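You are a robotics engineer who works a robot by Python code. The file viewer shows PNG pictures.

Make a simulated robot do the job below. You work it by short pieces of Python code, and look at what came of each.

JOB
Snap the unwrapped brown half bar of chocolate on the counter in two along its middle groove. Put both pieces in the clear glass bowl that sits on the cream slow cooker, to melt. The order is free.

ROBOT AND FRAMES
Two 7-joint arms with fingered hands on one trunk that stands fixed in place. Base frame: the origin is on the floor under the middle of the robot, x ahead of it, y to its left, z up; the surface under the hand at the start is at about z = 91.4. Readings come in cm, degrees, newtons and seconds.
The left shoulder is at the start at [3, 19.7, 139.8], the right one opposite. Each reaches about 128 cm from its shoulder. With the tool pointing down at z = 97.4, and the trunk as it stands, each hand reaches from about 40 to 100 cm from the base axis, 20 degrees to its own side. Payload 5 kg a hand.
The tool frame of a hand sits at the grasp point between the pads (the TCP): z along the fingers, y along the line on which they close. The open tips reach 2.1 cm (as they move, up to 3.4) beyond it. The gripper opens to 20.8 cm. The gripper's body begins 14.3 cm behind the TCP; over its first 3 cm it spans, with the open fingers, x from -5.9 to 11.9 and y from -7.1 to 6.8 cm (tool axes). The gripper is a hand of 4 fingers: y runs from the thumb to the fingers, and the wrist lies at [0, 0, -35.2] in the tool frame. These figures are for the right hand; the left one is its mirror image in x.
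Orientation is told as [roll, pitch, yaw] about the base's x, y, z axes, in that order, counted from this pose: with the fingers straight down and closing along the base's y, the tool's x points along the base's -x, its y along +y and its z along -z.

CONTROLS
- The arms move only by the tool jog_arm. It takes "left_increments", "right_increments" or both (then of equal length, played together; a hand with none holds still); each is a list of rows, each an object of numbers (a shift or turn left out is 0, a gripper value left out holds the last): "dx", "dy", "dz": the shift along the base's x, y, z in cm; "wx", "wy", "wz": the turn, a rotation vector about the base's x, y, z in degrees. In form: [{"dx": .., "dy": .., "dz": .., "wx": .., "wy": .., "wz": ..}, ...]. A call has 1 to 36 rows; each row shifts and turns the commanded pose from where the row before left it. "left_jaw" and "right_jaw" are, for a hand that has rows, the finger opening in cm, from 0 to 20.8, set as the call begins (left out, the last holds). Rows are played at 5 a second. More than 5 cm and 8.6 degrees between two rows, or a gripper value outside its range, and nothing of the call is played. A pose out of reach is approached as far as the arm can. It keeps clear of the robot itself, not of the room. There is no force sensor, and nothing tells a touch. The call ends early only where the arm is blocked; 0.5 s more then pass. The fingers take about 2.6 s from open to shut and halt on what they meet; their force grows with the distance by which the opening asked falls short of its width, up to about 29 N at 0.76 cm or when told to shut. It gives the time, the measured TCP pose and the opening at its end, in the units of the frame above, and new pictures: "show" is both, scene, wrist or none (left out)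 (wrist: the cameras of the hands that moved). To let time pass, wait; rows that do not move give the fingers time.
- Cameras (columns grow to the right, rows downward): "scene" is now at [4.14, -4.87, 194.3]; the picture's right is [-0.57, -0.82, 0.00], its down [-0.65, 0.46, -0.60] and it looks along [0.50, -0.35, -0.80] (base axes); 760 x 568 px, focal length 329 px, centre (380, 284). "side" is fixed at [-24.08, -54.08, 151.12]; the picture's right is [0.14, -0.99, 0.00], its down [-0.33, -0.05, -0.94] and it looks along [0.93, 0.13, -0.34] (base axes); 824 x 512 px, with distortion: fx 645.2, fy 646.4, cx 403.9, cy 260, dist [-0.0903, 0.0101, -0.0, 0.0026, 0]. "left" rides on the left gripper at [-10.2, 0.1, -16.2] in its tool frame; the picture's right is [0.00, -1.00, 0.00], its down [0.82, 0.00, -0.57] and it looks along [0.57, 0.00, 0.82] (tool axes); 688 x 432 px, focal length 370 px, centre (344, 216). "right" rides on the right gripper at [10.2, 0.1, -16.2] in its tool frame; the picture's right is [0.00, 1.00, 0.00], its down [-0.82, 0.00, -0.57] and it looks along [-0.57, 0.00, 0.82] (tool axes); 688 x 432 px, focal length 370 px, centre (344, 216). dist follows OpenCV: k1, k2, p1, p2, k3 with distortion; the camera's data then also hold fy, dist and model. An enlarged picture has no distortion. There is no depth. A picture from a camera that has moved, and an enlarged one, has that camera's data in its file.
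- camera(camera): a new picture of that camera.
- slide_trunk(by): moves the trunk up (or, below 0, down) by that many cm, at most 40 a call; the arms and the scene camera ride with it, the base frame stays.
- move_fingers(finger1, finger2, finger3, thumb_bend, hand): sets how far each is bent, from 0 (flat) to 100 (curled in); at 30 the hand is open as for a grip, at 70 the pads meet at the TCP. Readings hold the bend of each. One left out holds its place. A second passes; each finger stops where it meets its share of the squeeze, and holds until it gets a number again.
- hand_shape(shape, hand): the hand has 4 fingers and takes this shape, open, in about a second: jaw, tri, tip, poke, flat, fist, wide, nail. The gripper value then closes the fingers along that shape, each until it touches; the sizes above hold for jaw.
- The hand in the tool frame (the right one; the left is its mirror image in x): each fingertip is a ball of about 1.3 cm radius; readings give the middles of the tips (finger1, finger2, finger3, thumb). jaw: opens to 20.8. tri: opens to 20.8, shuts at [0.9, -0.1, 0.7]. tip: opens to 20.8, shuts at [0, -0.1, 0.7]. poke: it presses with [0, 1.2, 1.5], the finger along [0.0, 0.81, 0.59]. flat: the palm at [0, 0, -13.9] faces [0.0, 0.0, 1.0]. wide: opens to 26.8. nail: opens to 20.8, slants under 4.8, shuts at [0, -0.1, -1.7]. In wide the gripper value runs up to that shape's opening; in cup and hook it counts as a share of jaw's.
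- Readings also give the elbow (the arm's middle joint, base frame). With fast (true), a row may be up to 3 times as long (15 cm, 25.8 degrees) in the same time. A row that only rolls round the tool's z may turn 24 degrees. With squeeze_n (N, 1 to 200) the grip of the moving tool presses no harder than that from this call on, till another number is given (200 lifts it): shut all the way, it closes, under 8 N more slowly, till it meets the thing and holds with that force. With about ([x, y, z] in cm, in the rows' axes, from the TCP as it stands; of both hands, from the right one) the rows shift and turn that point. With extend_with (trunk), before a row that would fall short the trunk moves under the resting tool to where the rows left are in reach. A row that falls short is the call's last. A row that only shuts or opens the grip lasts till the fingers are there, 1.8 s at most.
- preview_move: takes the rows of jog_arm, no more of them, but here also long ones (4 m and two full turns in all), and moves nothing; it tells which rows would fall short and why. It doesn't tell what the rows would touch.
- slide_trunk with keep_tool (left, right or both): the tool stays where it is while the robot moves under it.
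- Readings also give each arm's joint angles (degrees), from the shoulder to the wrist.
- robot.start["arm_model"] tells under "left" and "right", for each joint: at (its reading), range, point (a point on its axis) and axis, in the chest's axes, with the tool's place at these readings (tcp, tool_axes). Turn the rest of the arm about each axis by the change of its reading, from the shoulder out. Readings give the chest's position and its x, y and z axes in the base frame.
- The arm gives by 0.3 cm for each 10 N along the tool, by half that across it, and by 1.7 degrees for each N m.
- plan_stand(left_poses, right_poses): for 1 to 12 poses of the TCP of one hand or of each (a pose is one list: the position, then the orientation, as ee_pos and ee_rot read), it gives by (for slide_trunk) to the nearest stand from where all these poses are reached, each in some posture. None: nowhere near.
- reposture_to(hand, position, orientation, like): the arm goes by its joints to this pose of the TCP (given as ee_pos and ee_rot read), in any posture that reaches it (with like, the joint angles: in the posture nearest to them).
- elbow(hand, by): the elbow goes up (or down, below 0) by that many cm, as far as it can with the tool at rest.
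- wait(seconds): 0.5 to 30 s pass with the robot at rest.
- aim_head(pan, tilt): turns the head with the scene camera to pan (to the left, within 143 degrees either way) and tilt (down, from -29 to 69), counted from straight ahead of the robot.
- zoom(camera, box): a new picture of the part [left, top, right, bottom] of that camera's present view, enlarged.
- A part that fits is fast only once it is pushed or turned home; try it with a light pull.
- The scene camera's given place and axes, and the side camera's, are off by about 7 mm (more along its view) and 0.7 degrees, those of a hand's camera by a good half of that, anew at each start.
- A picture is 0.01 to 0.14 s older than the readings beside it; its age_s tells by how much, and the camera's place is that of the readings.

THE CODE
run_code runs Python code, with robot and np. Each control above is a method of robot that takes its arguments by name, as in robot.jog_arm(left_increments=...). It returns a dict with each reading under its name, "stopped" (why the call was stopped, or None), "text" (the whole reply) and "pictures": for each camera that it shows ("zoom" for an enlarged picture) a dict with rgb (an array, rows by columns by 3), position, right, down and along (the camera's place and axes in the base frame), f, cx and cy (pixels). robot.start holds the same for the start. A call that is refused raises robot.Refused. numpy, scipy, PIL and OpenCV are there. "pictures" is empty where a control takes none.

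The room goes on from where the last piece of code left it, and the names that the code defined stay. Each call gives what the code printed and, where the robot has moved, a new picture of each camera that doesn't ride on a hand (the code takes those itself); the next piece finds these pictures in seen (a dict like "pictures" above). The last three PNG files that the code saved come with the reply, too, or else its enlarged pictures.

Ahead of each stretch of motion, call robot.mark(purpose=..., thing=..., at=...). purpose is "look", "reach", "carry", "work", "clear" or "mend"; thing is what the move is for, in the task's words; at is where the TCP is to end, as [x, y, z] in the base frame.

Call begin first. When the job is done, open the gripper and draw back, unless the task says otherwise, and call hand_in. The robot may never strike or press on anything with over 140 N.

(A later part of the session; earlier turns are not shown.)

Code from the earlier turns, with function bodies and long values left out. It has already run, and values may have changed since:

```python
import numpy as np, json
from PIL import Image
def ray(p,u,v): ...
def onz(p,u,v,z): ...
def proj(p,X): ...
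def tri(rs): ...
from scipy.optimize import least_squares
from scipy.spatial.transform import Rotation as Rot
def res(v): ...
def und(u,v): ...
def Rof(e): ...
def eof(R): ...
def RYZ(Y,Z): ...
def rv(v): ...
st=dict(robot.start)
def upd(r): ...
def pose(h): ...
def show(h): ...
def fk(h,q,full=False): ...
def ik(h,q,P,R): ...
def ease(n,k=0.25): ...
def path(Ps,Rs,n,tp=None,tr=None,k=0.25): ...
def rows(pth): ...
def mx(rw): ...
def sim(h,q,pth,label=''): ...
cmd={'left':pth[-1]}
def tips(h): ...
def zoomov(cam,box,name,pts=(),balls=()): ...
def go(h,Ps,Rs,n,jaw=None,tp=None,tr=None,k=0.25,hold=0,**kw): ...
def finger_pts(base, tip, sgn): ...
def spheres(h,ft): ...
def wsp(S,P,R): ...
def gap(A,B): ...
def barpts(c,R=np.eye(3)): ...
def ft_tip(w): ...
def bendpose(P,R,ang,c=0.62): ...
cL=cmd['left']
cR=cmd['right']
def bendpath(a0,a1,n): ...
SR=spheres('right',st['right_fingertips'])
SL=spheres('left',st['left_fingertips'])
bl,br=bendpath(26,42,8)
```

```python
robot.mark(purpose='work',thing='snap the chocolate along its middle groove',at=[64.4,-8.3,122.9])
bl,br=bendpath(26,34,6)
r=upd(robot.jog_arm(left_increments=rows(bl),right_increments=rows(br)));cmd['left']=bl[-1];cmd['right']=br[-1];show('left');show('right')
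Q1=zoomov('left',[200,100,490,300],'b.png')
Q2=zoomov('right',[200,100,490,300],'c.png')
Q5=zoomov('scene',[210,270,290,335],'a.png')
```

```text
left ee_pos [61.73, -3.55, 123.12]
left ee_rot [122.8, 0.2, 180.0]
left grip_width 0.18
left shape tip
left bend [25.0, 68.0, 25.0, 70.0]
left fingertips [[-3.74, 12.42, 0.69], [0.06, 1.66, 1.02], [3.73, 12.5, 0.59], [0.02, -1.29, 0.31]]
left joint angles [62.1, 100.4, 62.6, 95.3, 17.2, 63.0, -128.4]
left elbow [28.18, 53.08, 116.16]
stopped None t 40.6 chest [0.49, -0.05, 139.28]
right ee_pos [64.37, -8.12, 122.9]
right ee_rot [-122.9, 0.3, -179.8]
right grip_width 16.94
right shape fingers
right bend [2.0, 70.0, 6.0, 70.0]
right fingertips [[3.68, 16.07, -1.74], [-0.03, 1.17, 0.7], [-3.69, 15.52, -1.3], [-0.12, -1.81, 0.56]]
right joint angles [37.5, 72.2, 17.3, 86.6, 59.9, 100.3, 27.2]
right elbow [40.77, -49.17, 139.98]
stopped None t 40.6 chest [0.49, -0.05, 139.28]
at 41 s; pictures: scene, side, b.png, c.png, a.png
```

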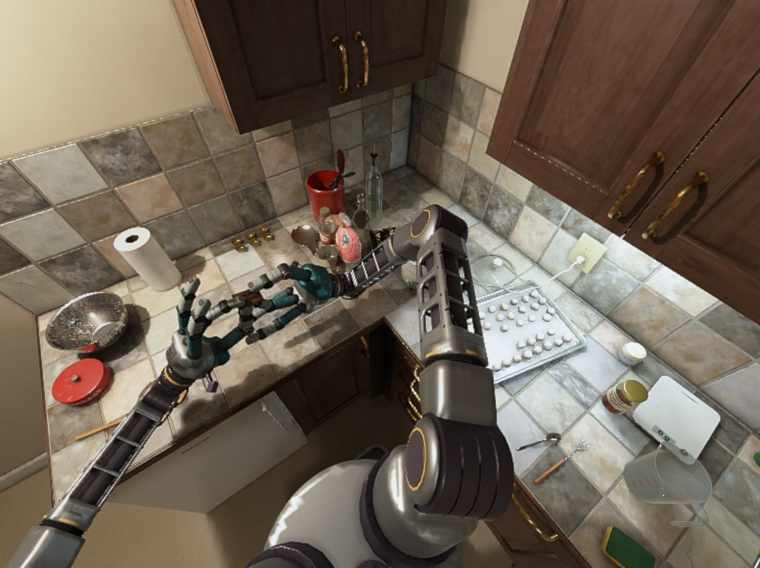

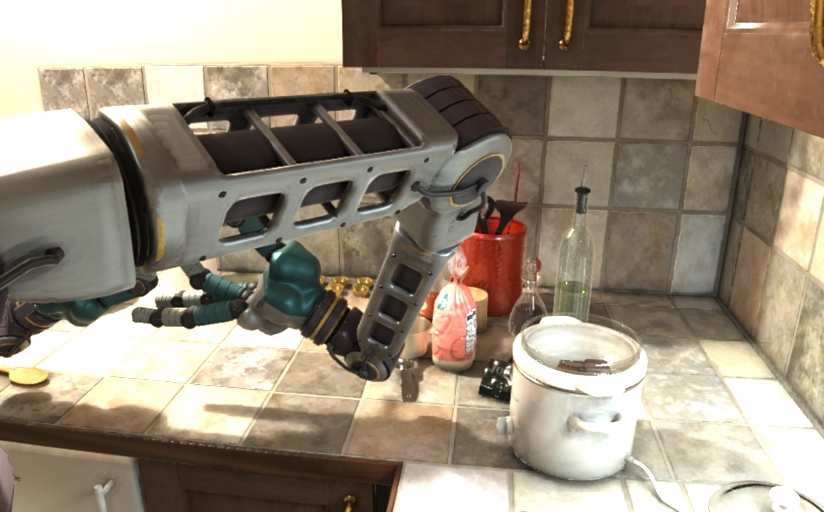

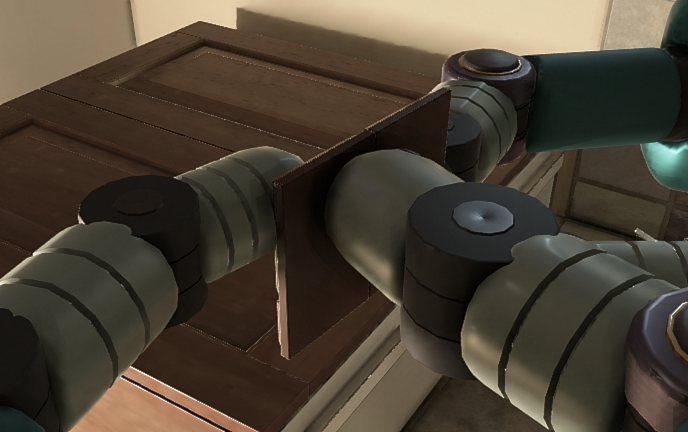

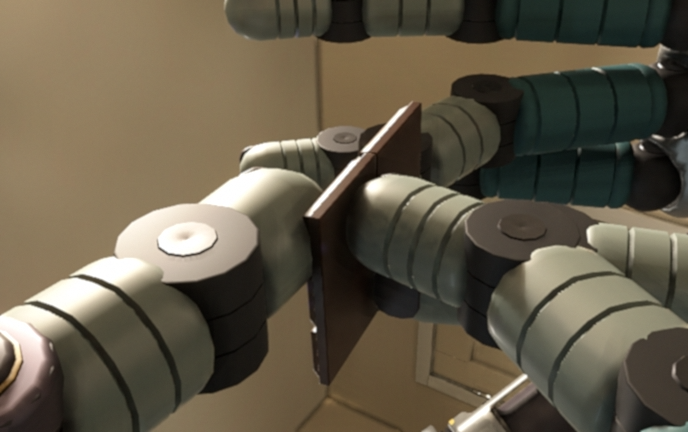

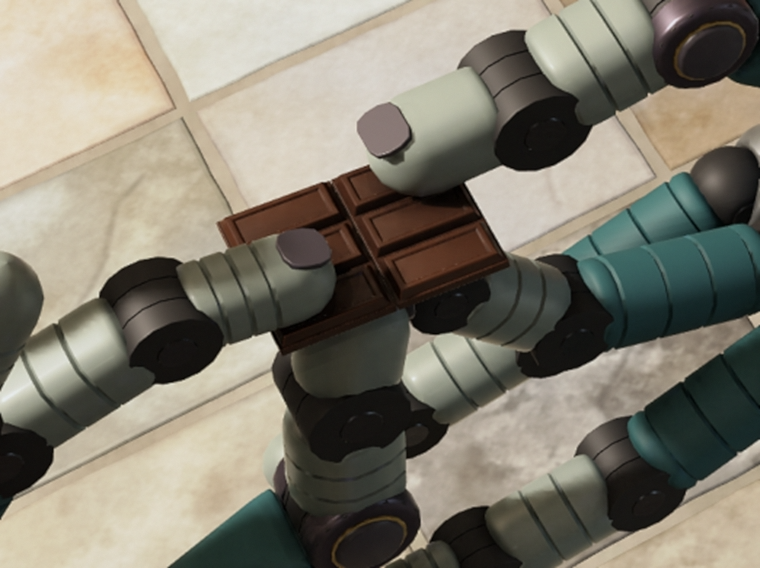

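```python
Q3=zoomov('side',[85,250,245,350],'c.png',balls=list(tips('right')))
Q5=zoomov('scene',[200,285,300,360],'a.png')
r=robot.camera(camera='left');Image.fromarray(r['pictures']['left']['rgb']).save('b.png')
print(tips('left'),tips('right'))
```

```text
[[ 57.95   2.6  133.92]
 [ 61.78  -3.51 125.07]
 [ 65.42   2.73 133.96]
 [ 61.75  -4.51 122.2 ]] [[ 68.1   -0.84 108.48]
 [ 64.34  -6.9  122.3 ]
 [ 60.73  -0.79 109.14]
 [ 64.24  -8.63 124.72]]
at 41 s; pictures: c.png, a.png, b.png
```

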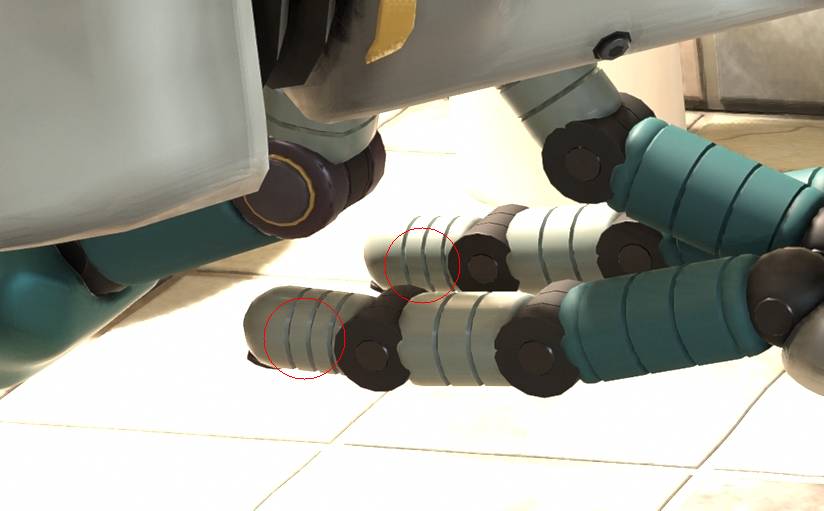

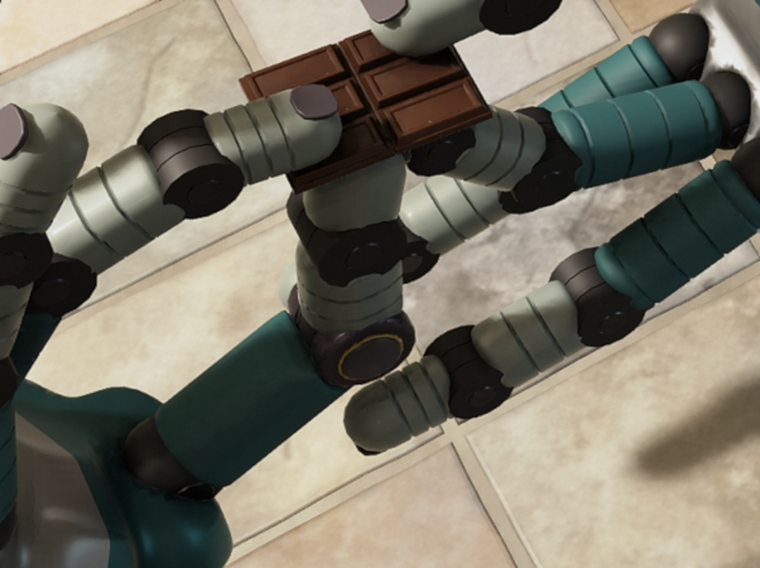

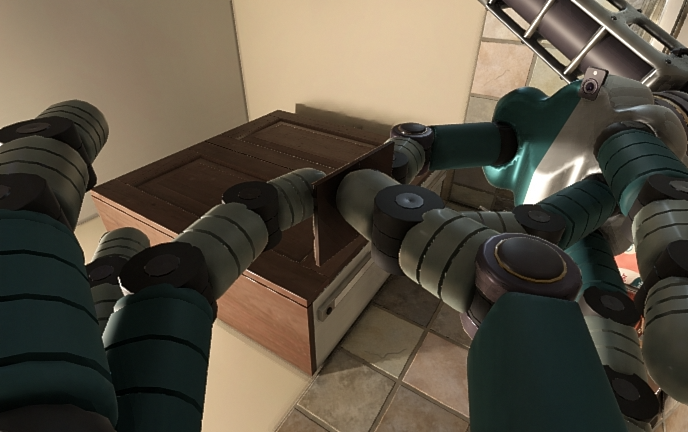

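```python
def tight(S):
    S=S.copy();r_=np.tile(np.repeat([1.5,1.4,1.3],5),4);r_[45:]+=0.25;S[:60,3]=r_;return S
SR=tight(spheres('right',st['right_fingertips']));SL=tight(spheres('left',st['left_fingertips']))
def rpose(th,tw,yw=0):
    P,R=bendpose(*cR,th);C=P+R[:,2]*0.62;Q=rv([0,0,yw])@rv([0,tw,0]);return C+Q@(P-C),Q@R
for th,tw,yw in[(34,0,0),(37,0,0),(36,5,0),(38,8,0),(40,8,0),(40,10,0),(42,10,0),(44,10,0),(38,3,10),(40,4,12),(42,4,14),(44,4,14)]:
    A=wsp(SL,*bendpose(*cL,-th));B=wsp(SR,*rpose(th,tw,yw))
    print(th,tw,yw,'f3',round(gap(A,B[30:45]),2),'f1',round(gap(A,B[:15]),2),'f2',round(gap(A,B[15:30]),2),'tip3',B[44,:3],'wrist',B[-4,:3])
```

```text
34 0 0 f3 1.5 f1 5.12 f2 0.64 tip3 [ 60.81  -0.94 109.17] wrist [ 64.5  -37.43 103.18]
37 0 0 f3 0.38 f1 3.8 f2 0.37 tip3 [ 60.81  -0.22 109.55] wrist [ 64.5  -36.35 101.66]
36 5 0 f3 0.98 f1 3.79 f2 0.22 tip3 [ 59.63  -0.45 109.8 ] wrist [ 62.68 -36.72 102.24]
38 8 0 f3 0.61 f1 2.74 f2 -0.11 tip3 [ 58.98   0.02 110.33] wrist [ 61.45 -35.97 101.38]
40 8 0 f3 0.08 f1 1.74 f2 -0.28 tip3 [ 59.02   0.48 110.62] wrist [ 61.31 -35.19 100.43]
40 10 0 f3 0.4 f1 1.65 f2 -0.37 tip3 [ 58.59   0.48 110.81] wrist [ 60.52 -35.19 100.55]
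42 10 0 f3 0.16 f1 0.7 f2 -0.53 tip3 [ 58.64   0.93 111.11] wrist [ 60.36 -34.37  99.63]
44 10 0 f3 0.08 f1 -0.13 f2 -0.67 tip3 [ 58.69   1.38 111.42] wrist [ 60.2  -33.52  98.73]
38 3 10 f3 1.3 f1 2.31 f2 0.06 tip3 [ 58.8   -0.86 109.9 ] wrist [ 68.24 -35.74 101.2 ]
40 4 12 f3 1.25 f1 1.23 f2 -0.18 tip3 [ 58.26  -0.66 110.26] wrist [ 68.61 -34.92 100.26]
42 4 14 f3 1.17 f1 0.24 f2 -0.37 tip3 [ 57.92  -0.43 110.56] wrist [ 69.29 -33.99  99.32]
44 4 14 f3 0.95 f1 -0.56 f2 -0.54 tip3 [ 57.84  -0.   110.88] wrist [ 69.02 -33.18  98.42]
at 41 s; pictures: none, as the robot has not moved
```

```python
n=8;ss=ease(n,0.25)
bl=[];br=[]
for t in ss:
    th=34+5*t;up=np.array([0,0,3.0*t])
    P,R=bendpose(*cL,-th);bl.append((P+up,R))
    P,R=rpose(th,0,11*t);br.append((P+up,R))
    A=wsp(SL,*bl[-1]);B=wsp(SR,*br[-1]);print(round(th,1),round(gap(A,B[30:45]),2),round(gap(A,B[:15]),2),round(gap(A,B[15:30]),2),B[-4,:3])
robot.mark(purpose='work',thing='snap the chocolate along its middle groove',at=[float(x) for x in br[-1][0]])
r=upd(robot.jog_arm(left_increments=rows(bl),right_increments=rows(br)));cmd['left']=bl[-1];cmd['right']=br[-1];show('left');show('right')
print('cmd',eof(bl[-1][1]),eof(br[-1][1]))
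Q1=zoomov('left',[200,100,490,300],'b.png')
Q2=zoomov('right',[200,100,490,300],'c.png')
Q5=zoomov('scene',[200,262,300,345],'a.png')
```

```text
34.0 1.5 5.12 0.64 [ 64.5  -37.43 103.18]
34.2 1.45 5.03 0.61 [ 64.73 -37.36 103.2 ]
34.9 1.3 4.65 0.54 [ 65.48 -37.11 103.26]
35.7 1.15 4.06 0.45 [ 66.37 -36.77 103.33]
36.5 1.03 3.48 0.36 [ 67.24 -36.4  103.41]
37.3 0.94 2.91 0.27 [ 68.09 -36.   103.5 ]
38.1 0.84 2.35 0.18 [ 68.92 -35.57 103.58]
38.8 0.79 1.9 0.11 [ 69.59 -35.19 103.66]
39.0 0.78 1.77 0.09 [ 69.78 -35.07 103.68]
left ee_pos [61.7, -3.77, 125.98]
left ee_rot [127.0, 0.0, -179.4]
left grip_width 0.27
left shape tip
left bend [25.0, 68.0, 25.0, 69.0]
left fingertips [[-3.74, 12.42, 0.69], [0.06, 1.66, 1.02], [3.73, 12.5, 0.59], [-0.07, -1.3, 0.29]]
left joint angles [62.4, 102.2, 64.2, 97.1, 19.0, 62.2, -129.2]
left elbow [27.69, 52.52, 114.74]
stopped None t 42.7 chest [0.52, 0.03, 139.39]
right ee_pos [64.78, -7.95, 125.51]
right ee_rot [-127.0, -0.2, -170.2]
right grip_width 17.42
right shape fingers
right bend [0.0, 71.0, 1.0, 70.0]
right fingertips [[3.66, 16.4, -2.03], [-0.03, 1.17, 0.7], [-3.7, 16.33, -1.96], [0.0, -1.9, 0.7]]
right joint angles [41.1, 77.7, 29.5, 79.5, 50.7, 101.2, 41.5]
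right elbow [40.23, -49.92, 135.55]
stopped None t 42.7 chest [0.52, 0.03, 139.39]
cmd [129.   0. 180.] [-129.    0. -169.]
at 43 s; pictures: scene, side, b.png, c.png, a.png
```

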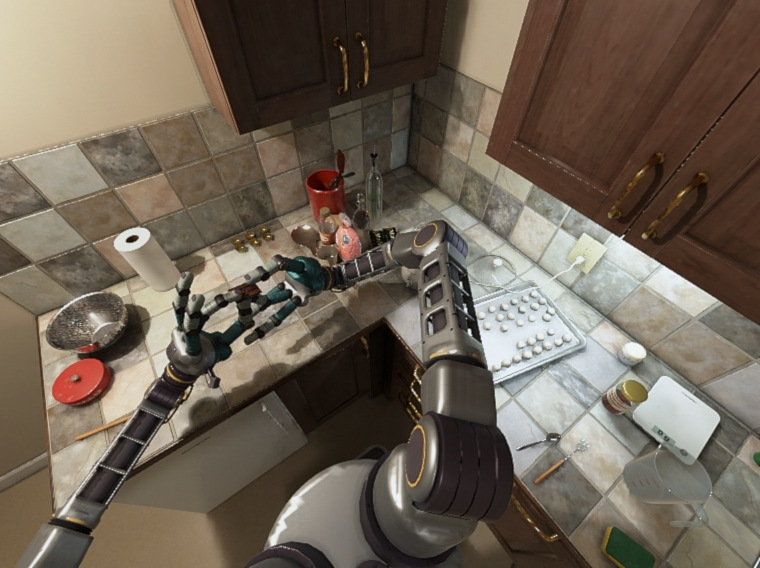

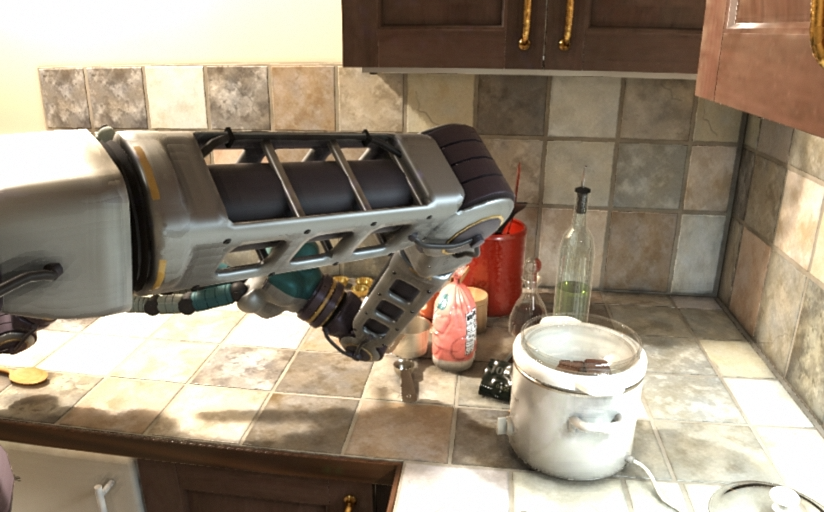

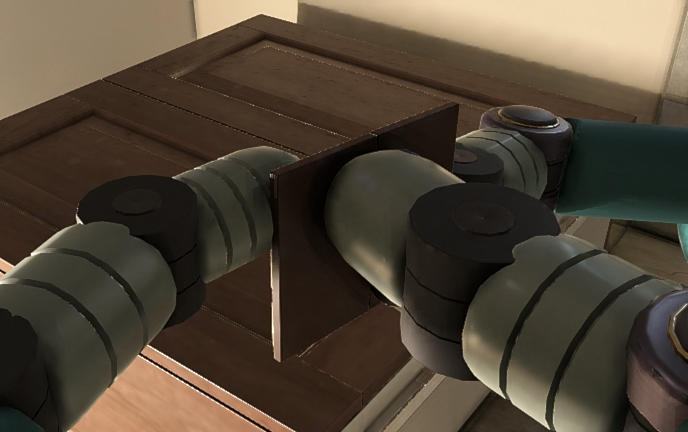

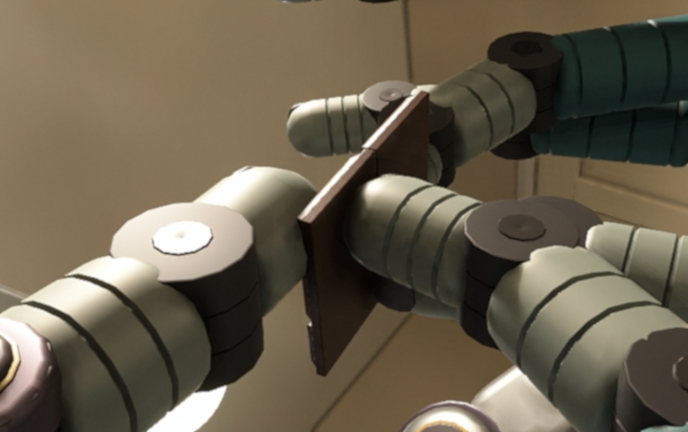

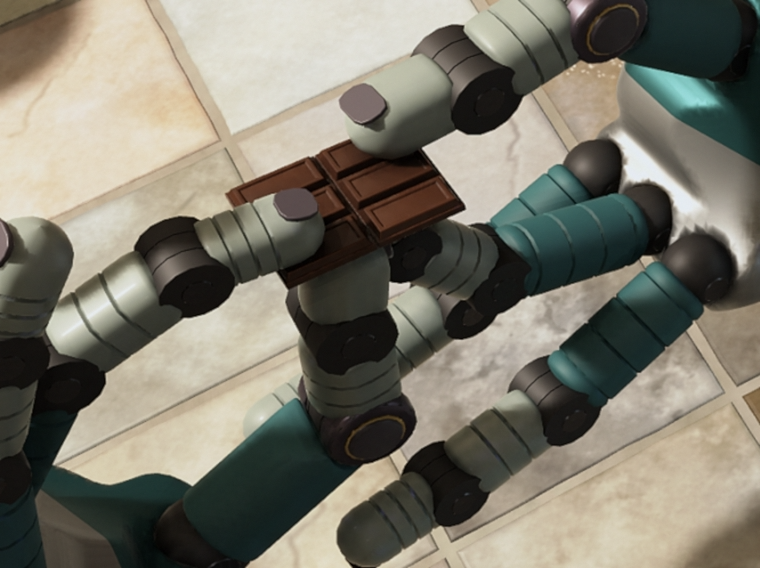

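```python
Q1=zoomov('left',[305,135,420,207],'b.png')
Q2=zoomov('right',[300,130,440,290],'c.png')
Q5=zoomov('scene',[222,272,272,322],'a.png')
print(tips('left'),tips('right'))
```

```text
[[ 57.89   3.11 136.31]
 [ 61.76  -3.58 127.92]
 [ 65.36   3.32 136.32]
 [ 61.64  -4.78 125.12]] [[ 66.93   0.79 111.18]
 [ 64.53  -6.71 125.  ]
 [ 59.68  -0.45 111.3 ]
 [ 64.89  -8.52 127.45]]
at 43 s; pictures: b.png, c.png, a.png
```

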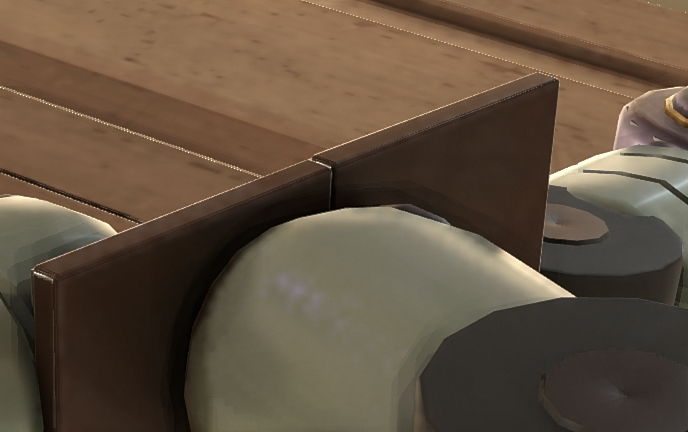

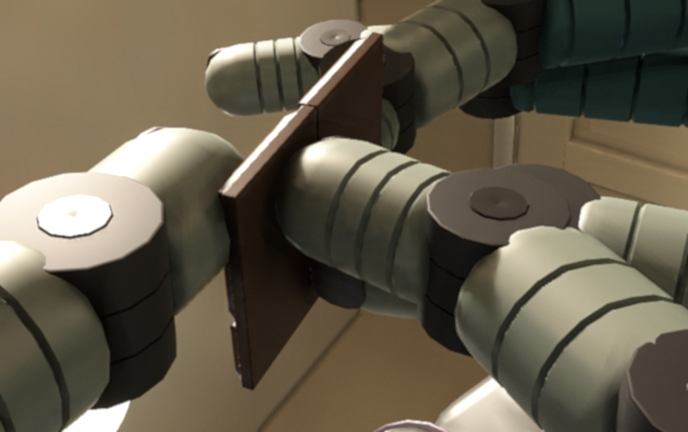

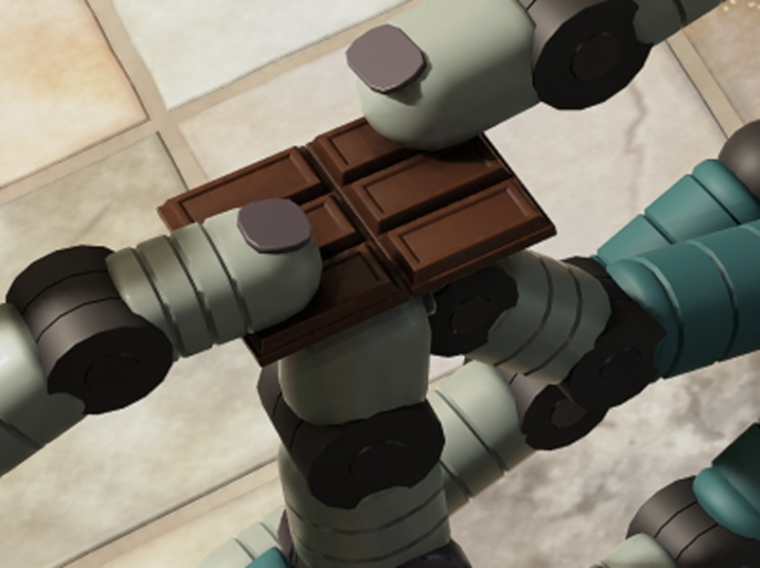

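```python
SR=tight(spheres('right',st['right_fingertips']));SL=tight(spheres('left',st['left_fingertips']))
n=6;ss=ease(n,0.25)
bl=[];br=[]
for t in ss:
    th=39+4.5*t;up=np.array([0,0,3.0+1.5*t])
    P,R=bendpose(*cL,-th);bl.append((P+up,R))
    P,R=rpose(th,-1.5*t,11+3*t);br.append((P+up,R))
    A=wsp(SL,*bendpose(bl[-1][0],bl[-1][1],2));B=wsp(SR,*bendpose(br[-1][0],br[-1][1],-2));print(round(th,1),round(gap(A,B[30:45]),2),round(gap(A,B[:15]),2),round(gap(A,B[15:30]),2),B[-4,:3])
r=upd(robot.jog_arm(left_increments=rows(bl),right_increments=rows(br)));cmd['left']=bl[-1];cmd['right']=br[-1];show('left');show('right')
print('cmd',bl[-1][0],eof(bl[-1][1]),br[-1][0],eof(br[-1][1]))
Q1=zoomov('left',[200,100,490,300],'b.png')
Q2=zoomov('right',[200,100,490,300],'c.png')
Q5=zoomov('scene',[200,258,300,341],'a.png')
```

```text
39.0 2.17 2.86 0.32 [ 69.78 -35.84 104.65]
39.3 2.06 2.66 0.29 [ 69.91 -35.68 104.59]
40.3 1.74 2.12 0.21 [ 70.25 -35.25 104.44]
41.2 1.44 1.56 0.13 [ 70.6  -34.78 104.29]
42.2 1.16 1.02 0.05 [ 70.94 -34.3  104.15]
43.2 0.93 0.53 -0.02 [ 71.26 -33.83 104.02]
43.5 0.86 0.35 -0.05 [ 71.37 -33.66 103.97]
left ee_pos [61.71, -3.53, 127.63]
left ee_rot [132.8, -0.1, -179.8]
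left grip_width 0.26
left shape tip
left bend [25.0, 70.0, 25.0, 69.0]
left fingertips [[-3.74, 12.42, 0.69], [0.03, 1.25, 0.69], [3.73, 12.5, 0.59], [0.03, -1.53, 0.5]]
left joint angles [61.3, 105.2, 64.5, 95.4, 21.7, 65.7, -131.0]
left elbow [28.15, 50.75, 113.21]
stopped None t 45.1 chest [0.55, -0.01, 139.82]
right ee_pos [64.59, -8.21, 127.16]
right ee_rot [-133.3, 1.3, -165.9]
right grip_width 17.17
right shape fingers
right bend [0.0, 71.0, 1.0, 69.0]
right fingertips [[3.66, 16.4, -2.03], [0.01, 0.93, 0.68], [-3.7, 16.33, -1.96], [0.0, -1.75, 0.56]]
right joint angles [42.6, 84.0, 37.2, 75.1, 47.0, 104.1, 47.3]
right elbow [39.88, -48.86, 130.79]
stopped None t 45.1 chest [0.55, -0.01, 139.82]
cmd [ 61.78  -3.72 127.52] [133.5   0.  180. ] [ 64.62  -8.33 127.17] [-133.5    1.5 -166. ]
at 45 s; pictures: scene, side, b.png, c.png, a.png
```

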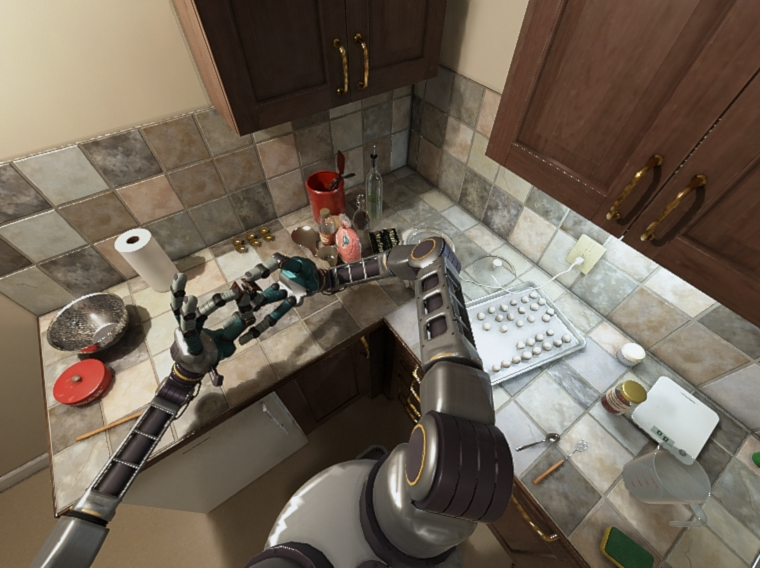

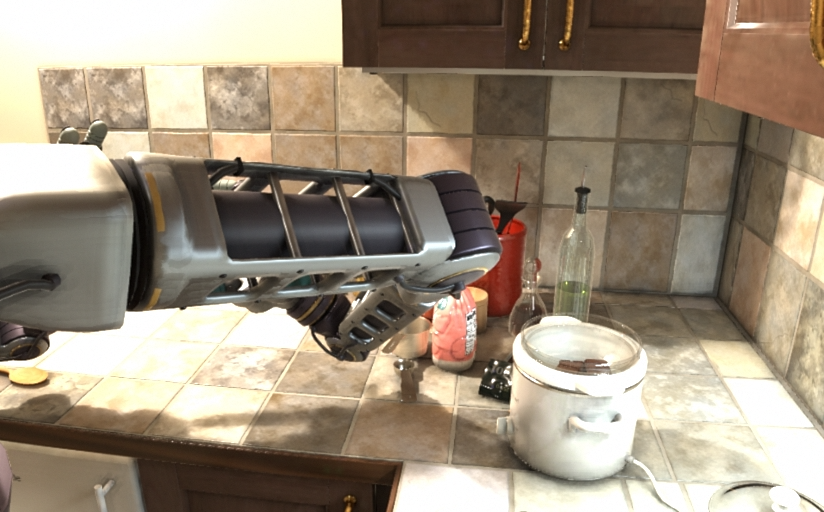

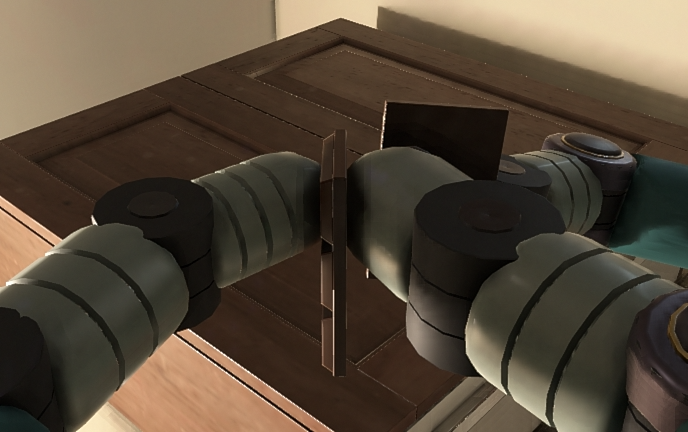

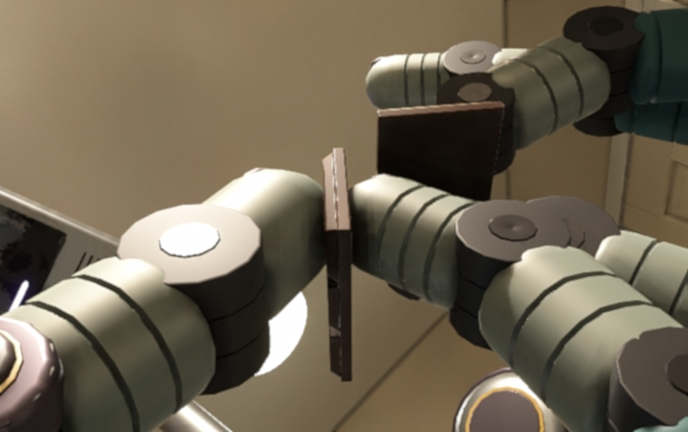

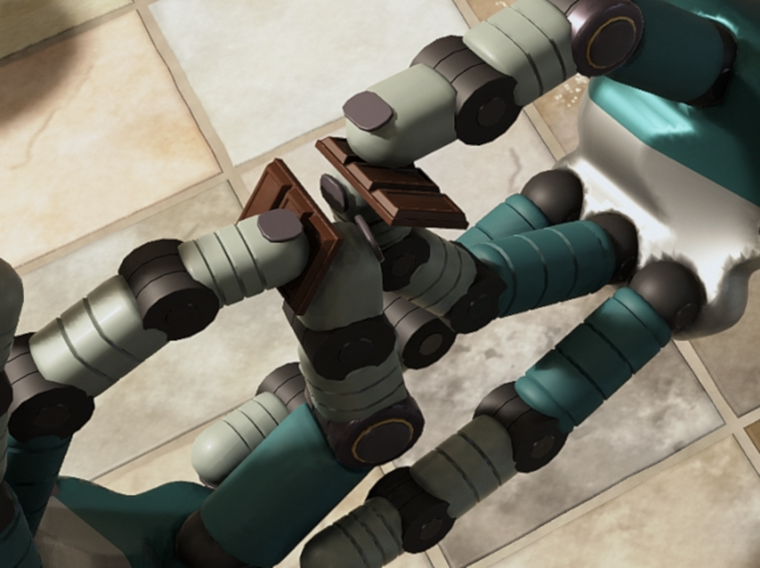

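```python
def piece_in_tool(h,P,uv,ball_uv):
    p,R=pose(h);m=1 if h=='right' else -1
    # camera bias from the finger ball
    du=np.array(ball_uv)-proj(P,tips(h)[1]);print('bias',du)
    def corners(v):
        c,s_=np.cos(v[2]),np.sin(v[2]);y=-0.2 if h=='right' else -0.1
        return [np.array([v[0]+c*a-s_*b,y,v[1]+s_*a+c*b]) for a,b in((m*2.64,1.66),(m*2.64,-1.66),(-m*2.64,-1.66),(-m*2.64,1.66))]
    def rs(v):
        C=corners(v);o=[proj(P,p+R@C[i])[1]+du[1]-uv[i] for i in range(3)]
        return o+[(v[0]+m*1.4)*8]
    f=least_squares(rs,[-m*1.4,0.6,0.]);print(h,f.x,np.degrees(f.x[2]),f.fun);return np.array(corners(f.x))
CR=piece_in_tool('right',Q2,[149,231,380],[408,232]);print(CR)
CL=piece_in_tool('left',Q1,[130,178,376],[275,203]);print(CL)
BW=np.array([61.4,-68.2,110.])
def lean(az,tx,ty):
    a=np.radians(az);R=RYZ([np.cos(a),np.sin(a),0],[0,0,-1])
    return R@rv([tx,0,0])@rv([0,ty,0])
RRb=lean(-40,-20,-10);print(RRb, (CR@RRb.T))
RLb=lean(-20,-20,-22);print(RLb,(CL@RLb.T))
for h,R in(('right',RRb),('left',RLb)):
    w=np.array([62,-68,109])-35.2*R[:,2];print(h,w,np.linalg.norm(w-np.array([3,19.7 if h=='left' else -19.7,139.8])))
```

```text
bias [21.09 34.87]
right [-1.54  1.43 -0.15] -8.717106089411953 [-0.61  0.1   0.32 -1.12]
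[[ 1.32 -0.2   2.67]
 [ 0.82 -0.2  -0.61]
 [-4.4  -0.2   0.19]
 [-3.9  -0.2   3.47]]
bias [-16.42   5.07]
left [ 1.25  0.36 -0.14] -7.790007180680253 [ 0.47  0.1  -0.37 -1.2 ]
[[-1.14 -0.1   2.36]
 [-1.59 -0.1  -0.93]
 [ 3.64 -0.1  -1.65]
 [ 4.09 -0.1   1.64]]
[[ 0.68  0.72  0.15]
 [ 0.72 -0.6  -0.35]
 [-0.16  0.34 -0.93]] [[ 1.14  0.14 -2.75]
 [ 0.32  0.92  0.37]
 [-3.1  -3.1   0.48]
 [-2.28 -3.88 -2.64]]
[[ 0.44  0.88  0.17]
 [ 0.83 -0.32 -0.46]
 [-0.35  0.34 -0.87]] [[-0.19 -2.   -1.69]
 [-0.94 -0.85  1.34]
 [ 1.22  3.8   0.12]
 [ 1.98  2.66 -2.91]]
right [ 56.85 -55.7  141.57] 64.79475966756983
left [ 56.02 -51.79 139.67] 89.00679176599019
at 45 s; pictures: none, as the robot has not moved
```

```python
def armsph(h,q):
    pts=fk(h,q,True)[2];S=[]
    for t in np.linspace(0,1,9): S.append(np.r_[pts[1]+(pts[3]-pts[1])*t,8.5]);S.append(np.r_[pts[3]+(pts[5]-pts[3])*t,7-1.2*t])
    return np.array(S)
def envgap(S):
    X=S[:,:3];r_=S[:,3];o={}
    def cyl(c,R,top): return (np.hypot(np.maximum(np.hypot(X[:,0]-c[0],X[:,1]-c[1])-R,0),np.maximum(X[:,2]-top,0))-r_).min()
    o['cooker']=cyl(BW,12.5,110);o['bag']=cyl((88,-49),5,113);o['cup']=cyl((85,-39),9,98.5);o['oil']=cyl((103,-72),4,127)
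    o['cab']=(np.linalg.norm(np.maximum(np.c_[X[:,0]-58,X[:,1]+76,143-X[:,2]],0),axis=1)-r_).min()
    o['counter']=(X[:,2]-r_-91.4).min()
    return o
def check(pl,pr_,SL,SR):
    ql=st['left_joint angles'];qr=st['right_joint angles'];out=[];E={'left':[], 'right':[]}
    for a,b in zip(pl,pr_):
        ql,e1=ik('left',ql,*a);qr,e2=ik('right',qr,*b)
        A=np.r_[wsp(SL,*a),armsph('left',ql)];B=np.r_[wsp(SR,*b),armsph('right',qr)]
        out.append(gap(A,B));E['left'].append(envgap(A));E['right'].append(envgap(B))
    print('hands',np.round(out,1))
    for h in E: print(h,{k:round(float(min(e[k] for e in E[h])),1) for k in E[h][0]})
    print('ql',np.round(ql),e1,np.round(fk('left',ql,True)[2][3]),'qr',np.round(qr),e2,np.round(fk('right',qr,True)[2][3]),mx(rows(pl)),mx(rows(pr_)))
SR=np.r_[tight(spheres('right',st['right_fingertips'])),np.c_[CR,np.full(4,.3)]];SL=np.r_[tight(spheres('left',st['left_fingertips'])),np.c_[CL,np.full(4,.3)]]
n=30
p,R=cmd['right'];pre=np.array([63.3,-66.6,116.0])
print(np.degrees(Rot.from_matrix(RRb@R.T).magnitude()))
Rmid=RYZ([0.45,0.05,-0.9],[-0.1,1,0.0])
pr_=path([p,p+[0.5,-5.5,0],[63,-28,126.5],[62.5,-58,121.5],pre],[R,Rmid,RRb],n,k=0.18,tp=[0,0.17,0.48,0.83,1],tr=[0,0.32,1])
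p,R=cmd['left'];wait_=np.array([63,-10,127.])
print(np.degrees(Rot.from_matrix(RLb@R.T).magnitude()))
pl=path([p,p+[0,2.5,0],[62,-1,127.5],wait_],[R,RLb],n,k=0.2,tp=[0,0.2,0.5,1])
check(pl,pr_,SL,SR)
print(np.array([np.round(a-35.2*b[:,2]) for a,b in pr_[::3]]))
print(robot.preview_move(left_increments=rows(pl),right_increments=rows(pr_))['text'])
```

```text
157.16691623867044
113.62047399865052
hands [-0.5 -0.1  0.4  1.3  2.9  4.3  5.8  7.3  8.8 10.4 12.1 14.  15.9 17.8
 19.9 22.3 22.4 22.4 22.4 22.4 22.4 22.4 22.4 22.4 22.4 22.4 22.4 22.4
 22.4 22.4 22.4]
left {'cooker': 44.0, 'bag': 34.5, 'cup': 35.8, 'oil': 57.6, 'cab': 60.1, 'counter': 6.0}
right {'cooker': 2.9, 'bag': 5.3, 'cup': 1.5, 'oil': 20.5, 'cab': 7.6, 'counter': 5.7}
ql [-20.  25.  -1. 112.   9.  31. -13.] 3.259042104141039e-07 [ 26.  26. 182.] qr [ 31.  25.   4. 100. -56.  39.  52.] 2.5593543204025493e-06 [ 24. -45. 175.] (np.float64(1.06), np.float64(4.64)) (np.float64(3.95), np.float64(6.64))
[[ 71. -33. 103.]
 [ 72. -36. 105.]
 [ 73. -44. 113.]
 [ 70. -52. 122.]
 [ 68. -57. 133.]
 [ 67. -60. 144.]
 [ 66. -62. 152.]
 [ 64. -64. 156.]
 [ 61. -61. 156.]
 [ 59. -56. 151.]
 [ 58. -54. 149.]]
every row is in reach
left fingertips at the last pose, as now bent (base frame): [[72.4, -17.2, 132.0], [64.1, -10.5, 126.8], [75.7, -11.1, 129.4], [61.7, -9.6, 126.1]]
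right fingertips at the last pose, as now bent (base frame): [[77.3, -73.0, 122.9], [64.1, -67.3, 115.8], [72.2, -78.2, 124.1], [62.1, -65.6, 115.0]]
at 45 s; pictures: scene, side
```

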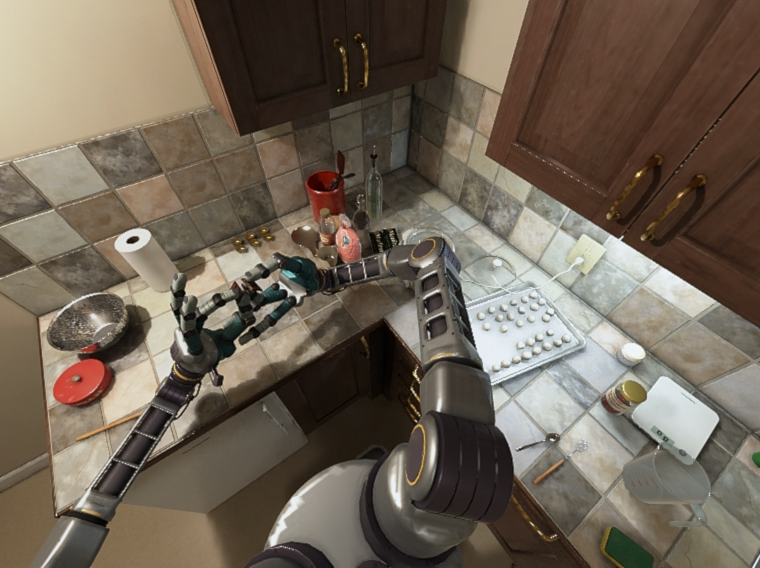

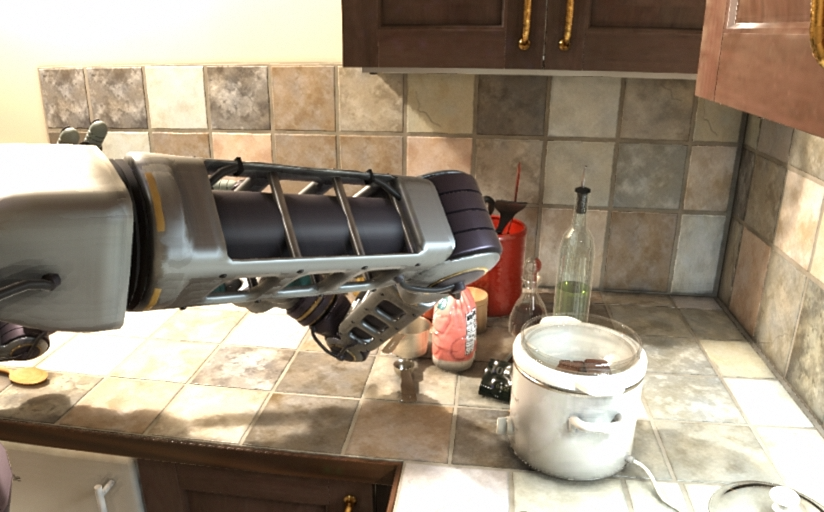

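```python
p,R=cmd['right']
Rmid=RYZ([0.45,0.05,-0.9],[-0.03,1,0.0])
pr_=path([p,p+[0.2,-5.5,0.6],[62.5,-26,128],[62.5,-56,123],pre],[R,Rmid,RRb],n,k=0.18,tp=[0,0.17,0.48,0.83,1],tr=[0,0.32,1])
check(pl,pr_,SL,SR)
robot.mark(purpose='carry',thing='first piece of chocolate, to the glass bowl',at=[63.3,-66.6,109.3])
r=upd(robot.jog_arm(left_increments=rows(pl),right_increments=rows(pr_),show='wrist'));cmd['left']=pl[-1];cmd['right']=pr_[-1];show('left');show('right')
PR=r['pictures']['right'];Image.fromarray(PR['rgb']).save('r.png');Image.fromarray(r['pictures']['left']['rgb']).save('l.png')
Q3=zoomov('side',[480,260,690,410],'c.png')
```

```text
hands [-0.5 -0.   0.4  1.3  2.9  4.4  5.9  7.2  8.5  9.7 11.1 12.7 14.6 16.1
 18.  20.2 22.4 22.4 22.4 22.4 22.4 22.4 22.4 22.4 22.4 22.4 22.4 22.4
 22.4 22.4 22.4]
left {'cooker': 44.0, 'bag': 34.5, 'cup': 35.8, 'oil': 57.6, 'cab': 60.1, 'counter': 6.0}
right {'cooker': 2.9, 'bag': 6.5, 'cup': 1.5, 'oil': 20.5, 'cab': 9.3, 'counter': 5.7}
ql [-20.  25.  -1. 112.   9.  31. -13.] 3.259042104141039e-07 [ 26.  26. 182.] qr [ 32.  25.   5. 100. -56.  39.  52.] 2.4847106155936026e-06 [ 24. -45. 175.] (np.float64(1.06), np.float64(4.64)) (np.float64(3.97), np.float64(6.72))
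left ee_pos [63.0, -9.75, 127.08]
left ee_rot [21.3, -20.5, -118.0]
left grip_width 0.29
left shape tip
left bend [25.0, 71.0, 25.0, 69.0]
left fingertips [[-3.74, 12.42, 0.69], [0.03, 1.25, 0.69], [3.73, 12.5, 0.59], [0.03, -1.53, 0.5]]
left joint angles [-11.0, 24.1, 9.9, 113.0, -0.2, 31.3, -6.2]
left elbow [26.07, 29.47, 180.9]
stopped None t 52.5 chest [0.39, -0.31, 139.45]
right ee_pos [63.3, -66.32, 116.16]
right ee_rot [20.3, -9.8, -133.3]
right grip_width 17.17
right shape fingers
right bend [0.0, 71.0, 1.0, 69.0]
right fingertips [[3.66, 16.4, -2.03], [0.01, 0.93, 0.68], [-3.7, 16.33, -1.96], [0.0, -1.75, 0.56]]
right joint angles [31.0, 23.6, 4.2, 101.2, -56.1, 39.8, 52.3]
right elbow [23.03, -45.02, 175.57]
stopped None t 52.5 chest [0.39, -0.31, 139.45]
at 52 s; pictures: scene, side, r.png, l.png, c.png
```

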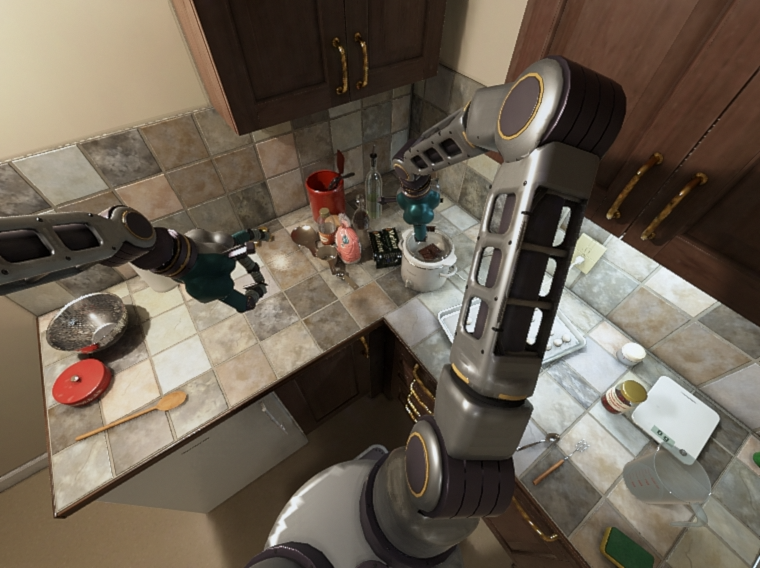

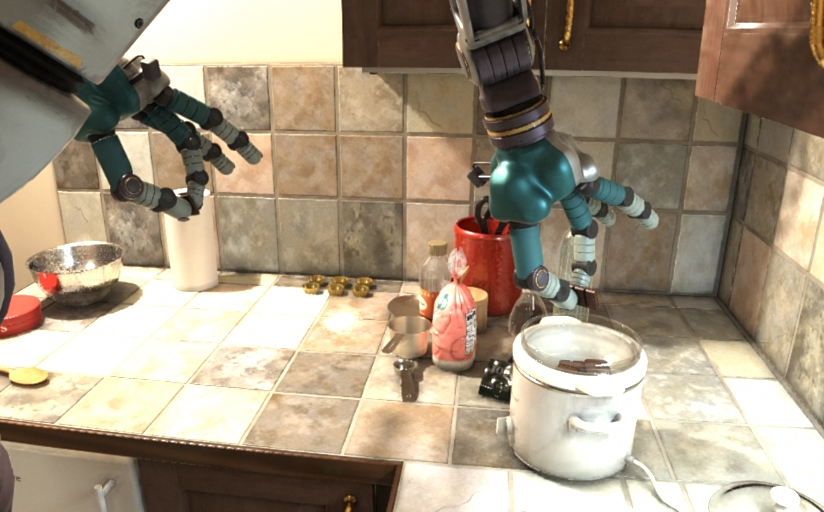

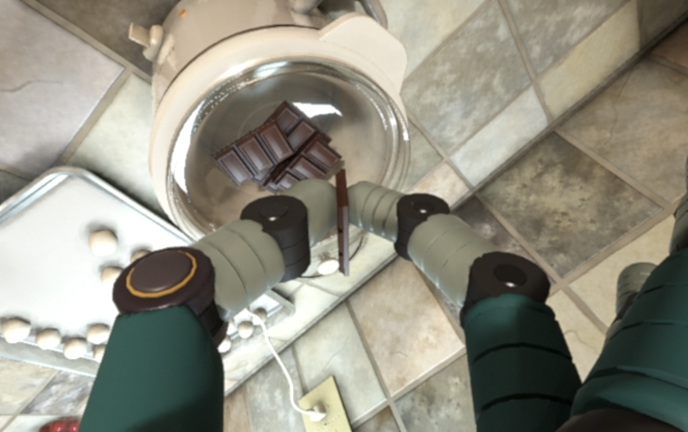

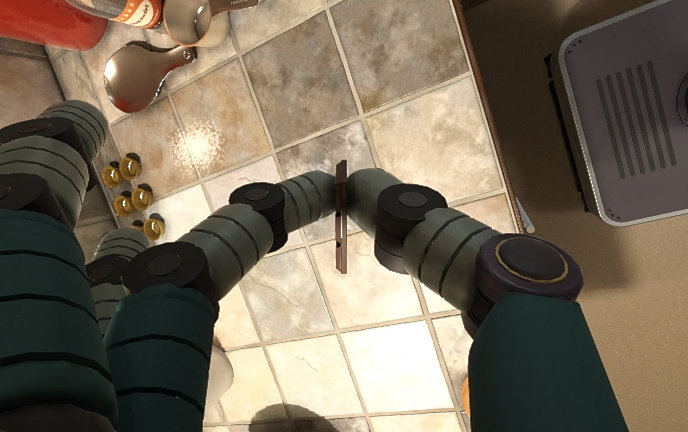

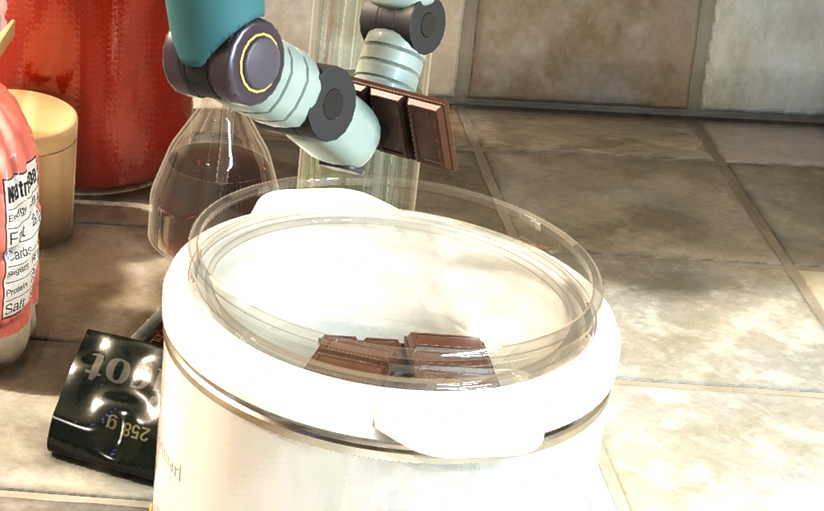

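```python
def shifted(P,d):
    Q=dict(P);Q['position']=P['position']+np.array(d);return Q
p,R=pose('right');TR=tips('right')
print('pred piece corners px',[proj(Q3,p+R@c_) for c_ in CR],'balls',proj(Q3,TR[1]),proj(Q3,TR[3]))
ang=np.radians(np.arange(0,360,15))
rim=[BW+[8.4*np.cos(a),8.4*np.sin(a),0] for a in ang]
Q2=zoomov('right',[130,40,430,270],'a.png',pts=rim,balls=[TR[1],TR[3]])
Q3=zoomov('side',[480,260,690,410],'c.png',pts=rim+[p+R@c_ for c_ in CR],balls=[TR[1],TR[3]])
Q5=zoomov('scene',[390,215,470,275],'b.png',pts=rim)
def bowlgap(S):
    rr=np.hypot(S[:,0]-BW[0],S[:,1]-BW[1])
    prof=np.array([[10.8,108.3],[9.5,109],[8.4,110],[7.9,108.8],[7.3,107.5],[6.4,106.2],[5.2,105.2],[4,104.6]])
    prof=np.concatenate([np.linspace(a,b,6) for a,b in zip(prof[:-1],prof[1:])])
    return (np.linalg.norm(np.c_[rr,S[:,2]][:,None]-prof[None],axis=2).min(1)-S[:,3]).min()
ft=st['right_fingertips'];So=tight(spheres('right',[ft[0],[0,2.3,0.9],ft[2],[0,-2.6,0.6]]))
for P in([63.3,-66.6,109.3],[63.3,-67.8,109.0],[63.5,-68.5,108.8],[64,-68.5,108.5]):
    print(P,bowlgap(wsp(SR,np.array(P),RRb)),bowlgap(wsp(So,np.array(P),RRb)))
```

```text
pred piece corners px [array([350.14, 154.23]), array([339.16,  93.63]), array([448.36, 126.36]), array([457.74, 188.87])] balls [377.76 106.28] [341.49 139.44]
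[63.3, -66.6, 109.3] 0.38503874290402473 -0.15939932877480145
[63.3, -67.8, 109.0] 0.9426946408306431 0.44714337398446125
[63.5, -68.5, 108.8] 1.0123970318628 0.8084248662479867
[64, -68.5, 108.5] 0.7412572128548993 0.7287169595238931
at 52 s; pictures: a.png, c.png, b.png
```

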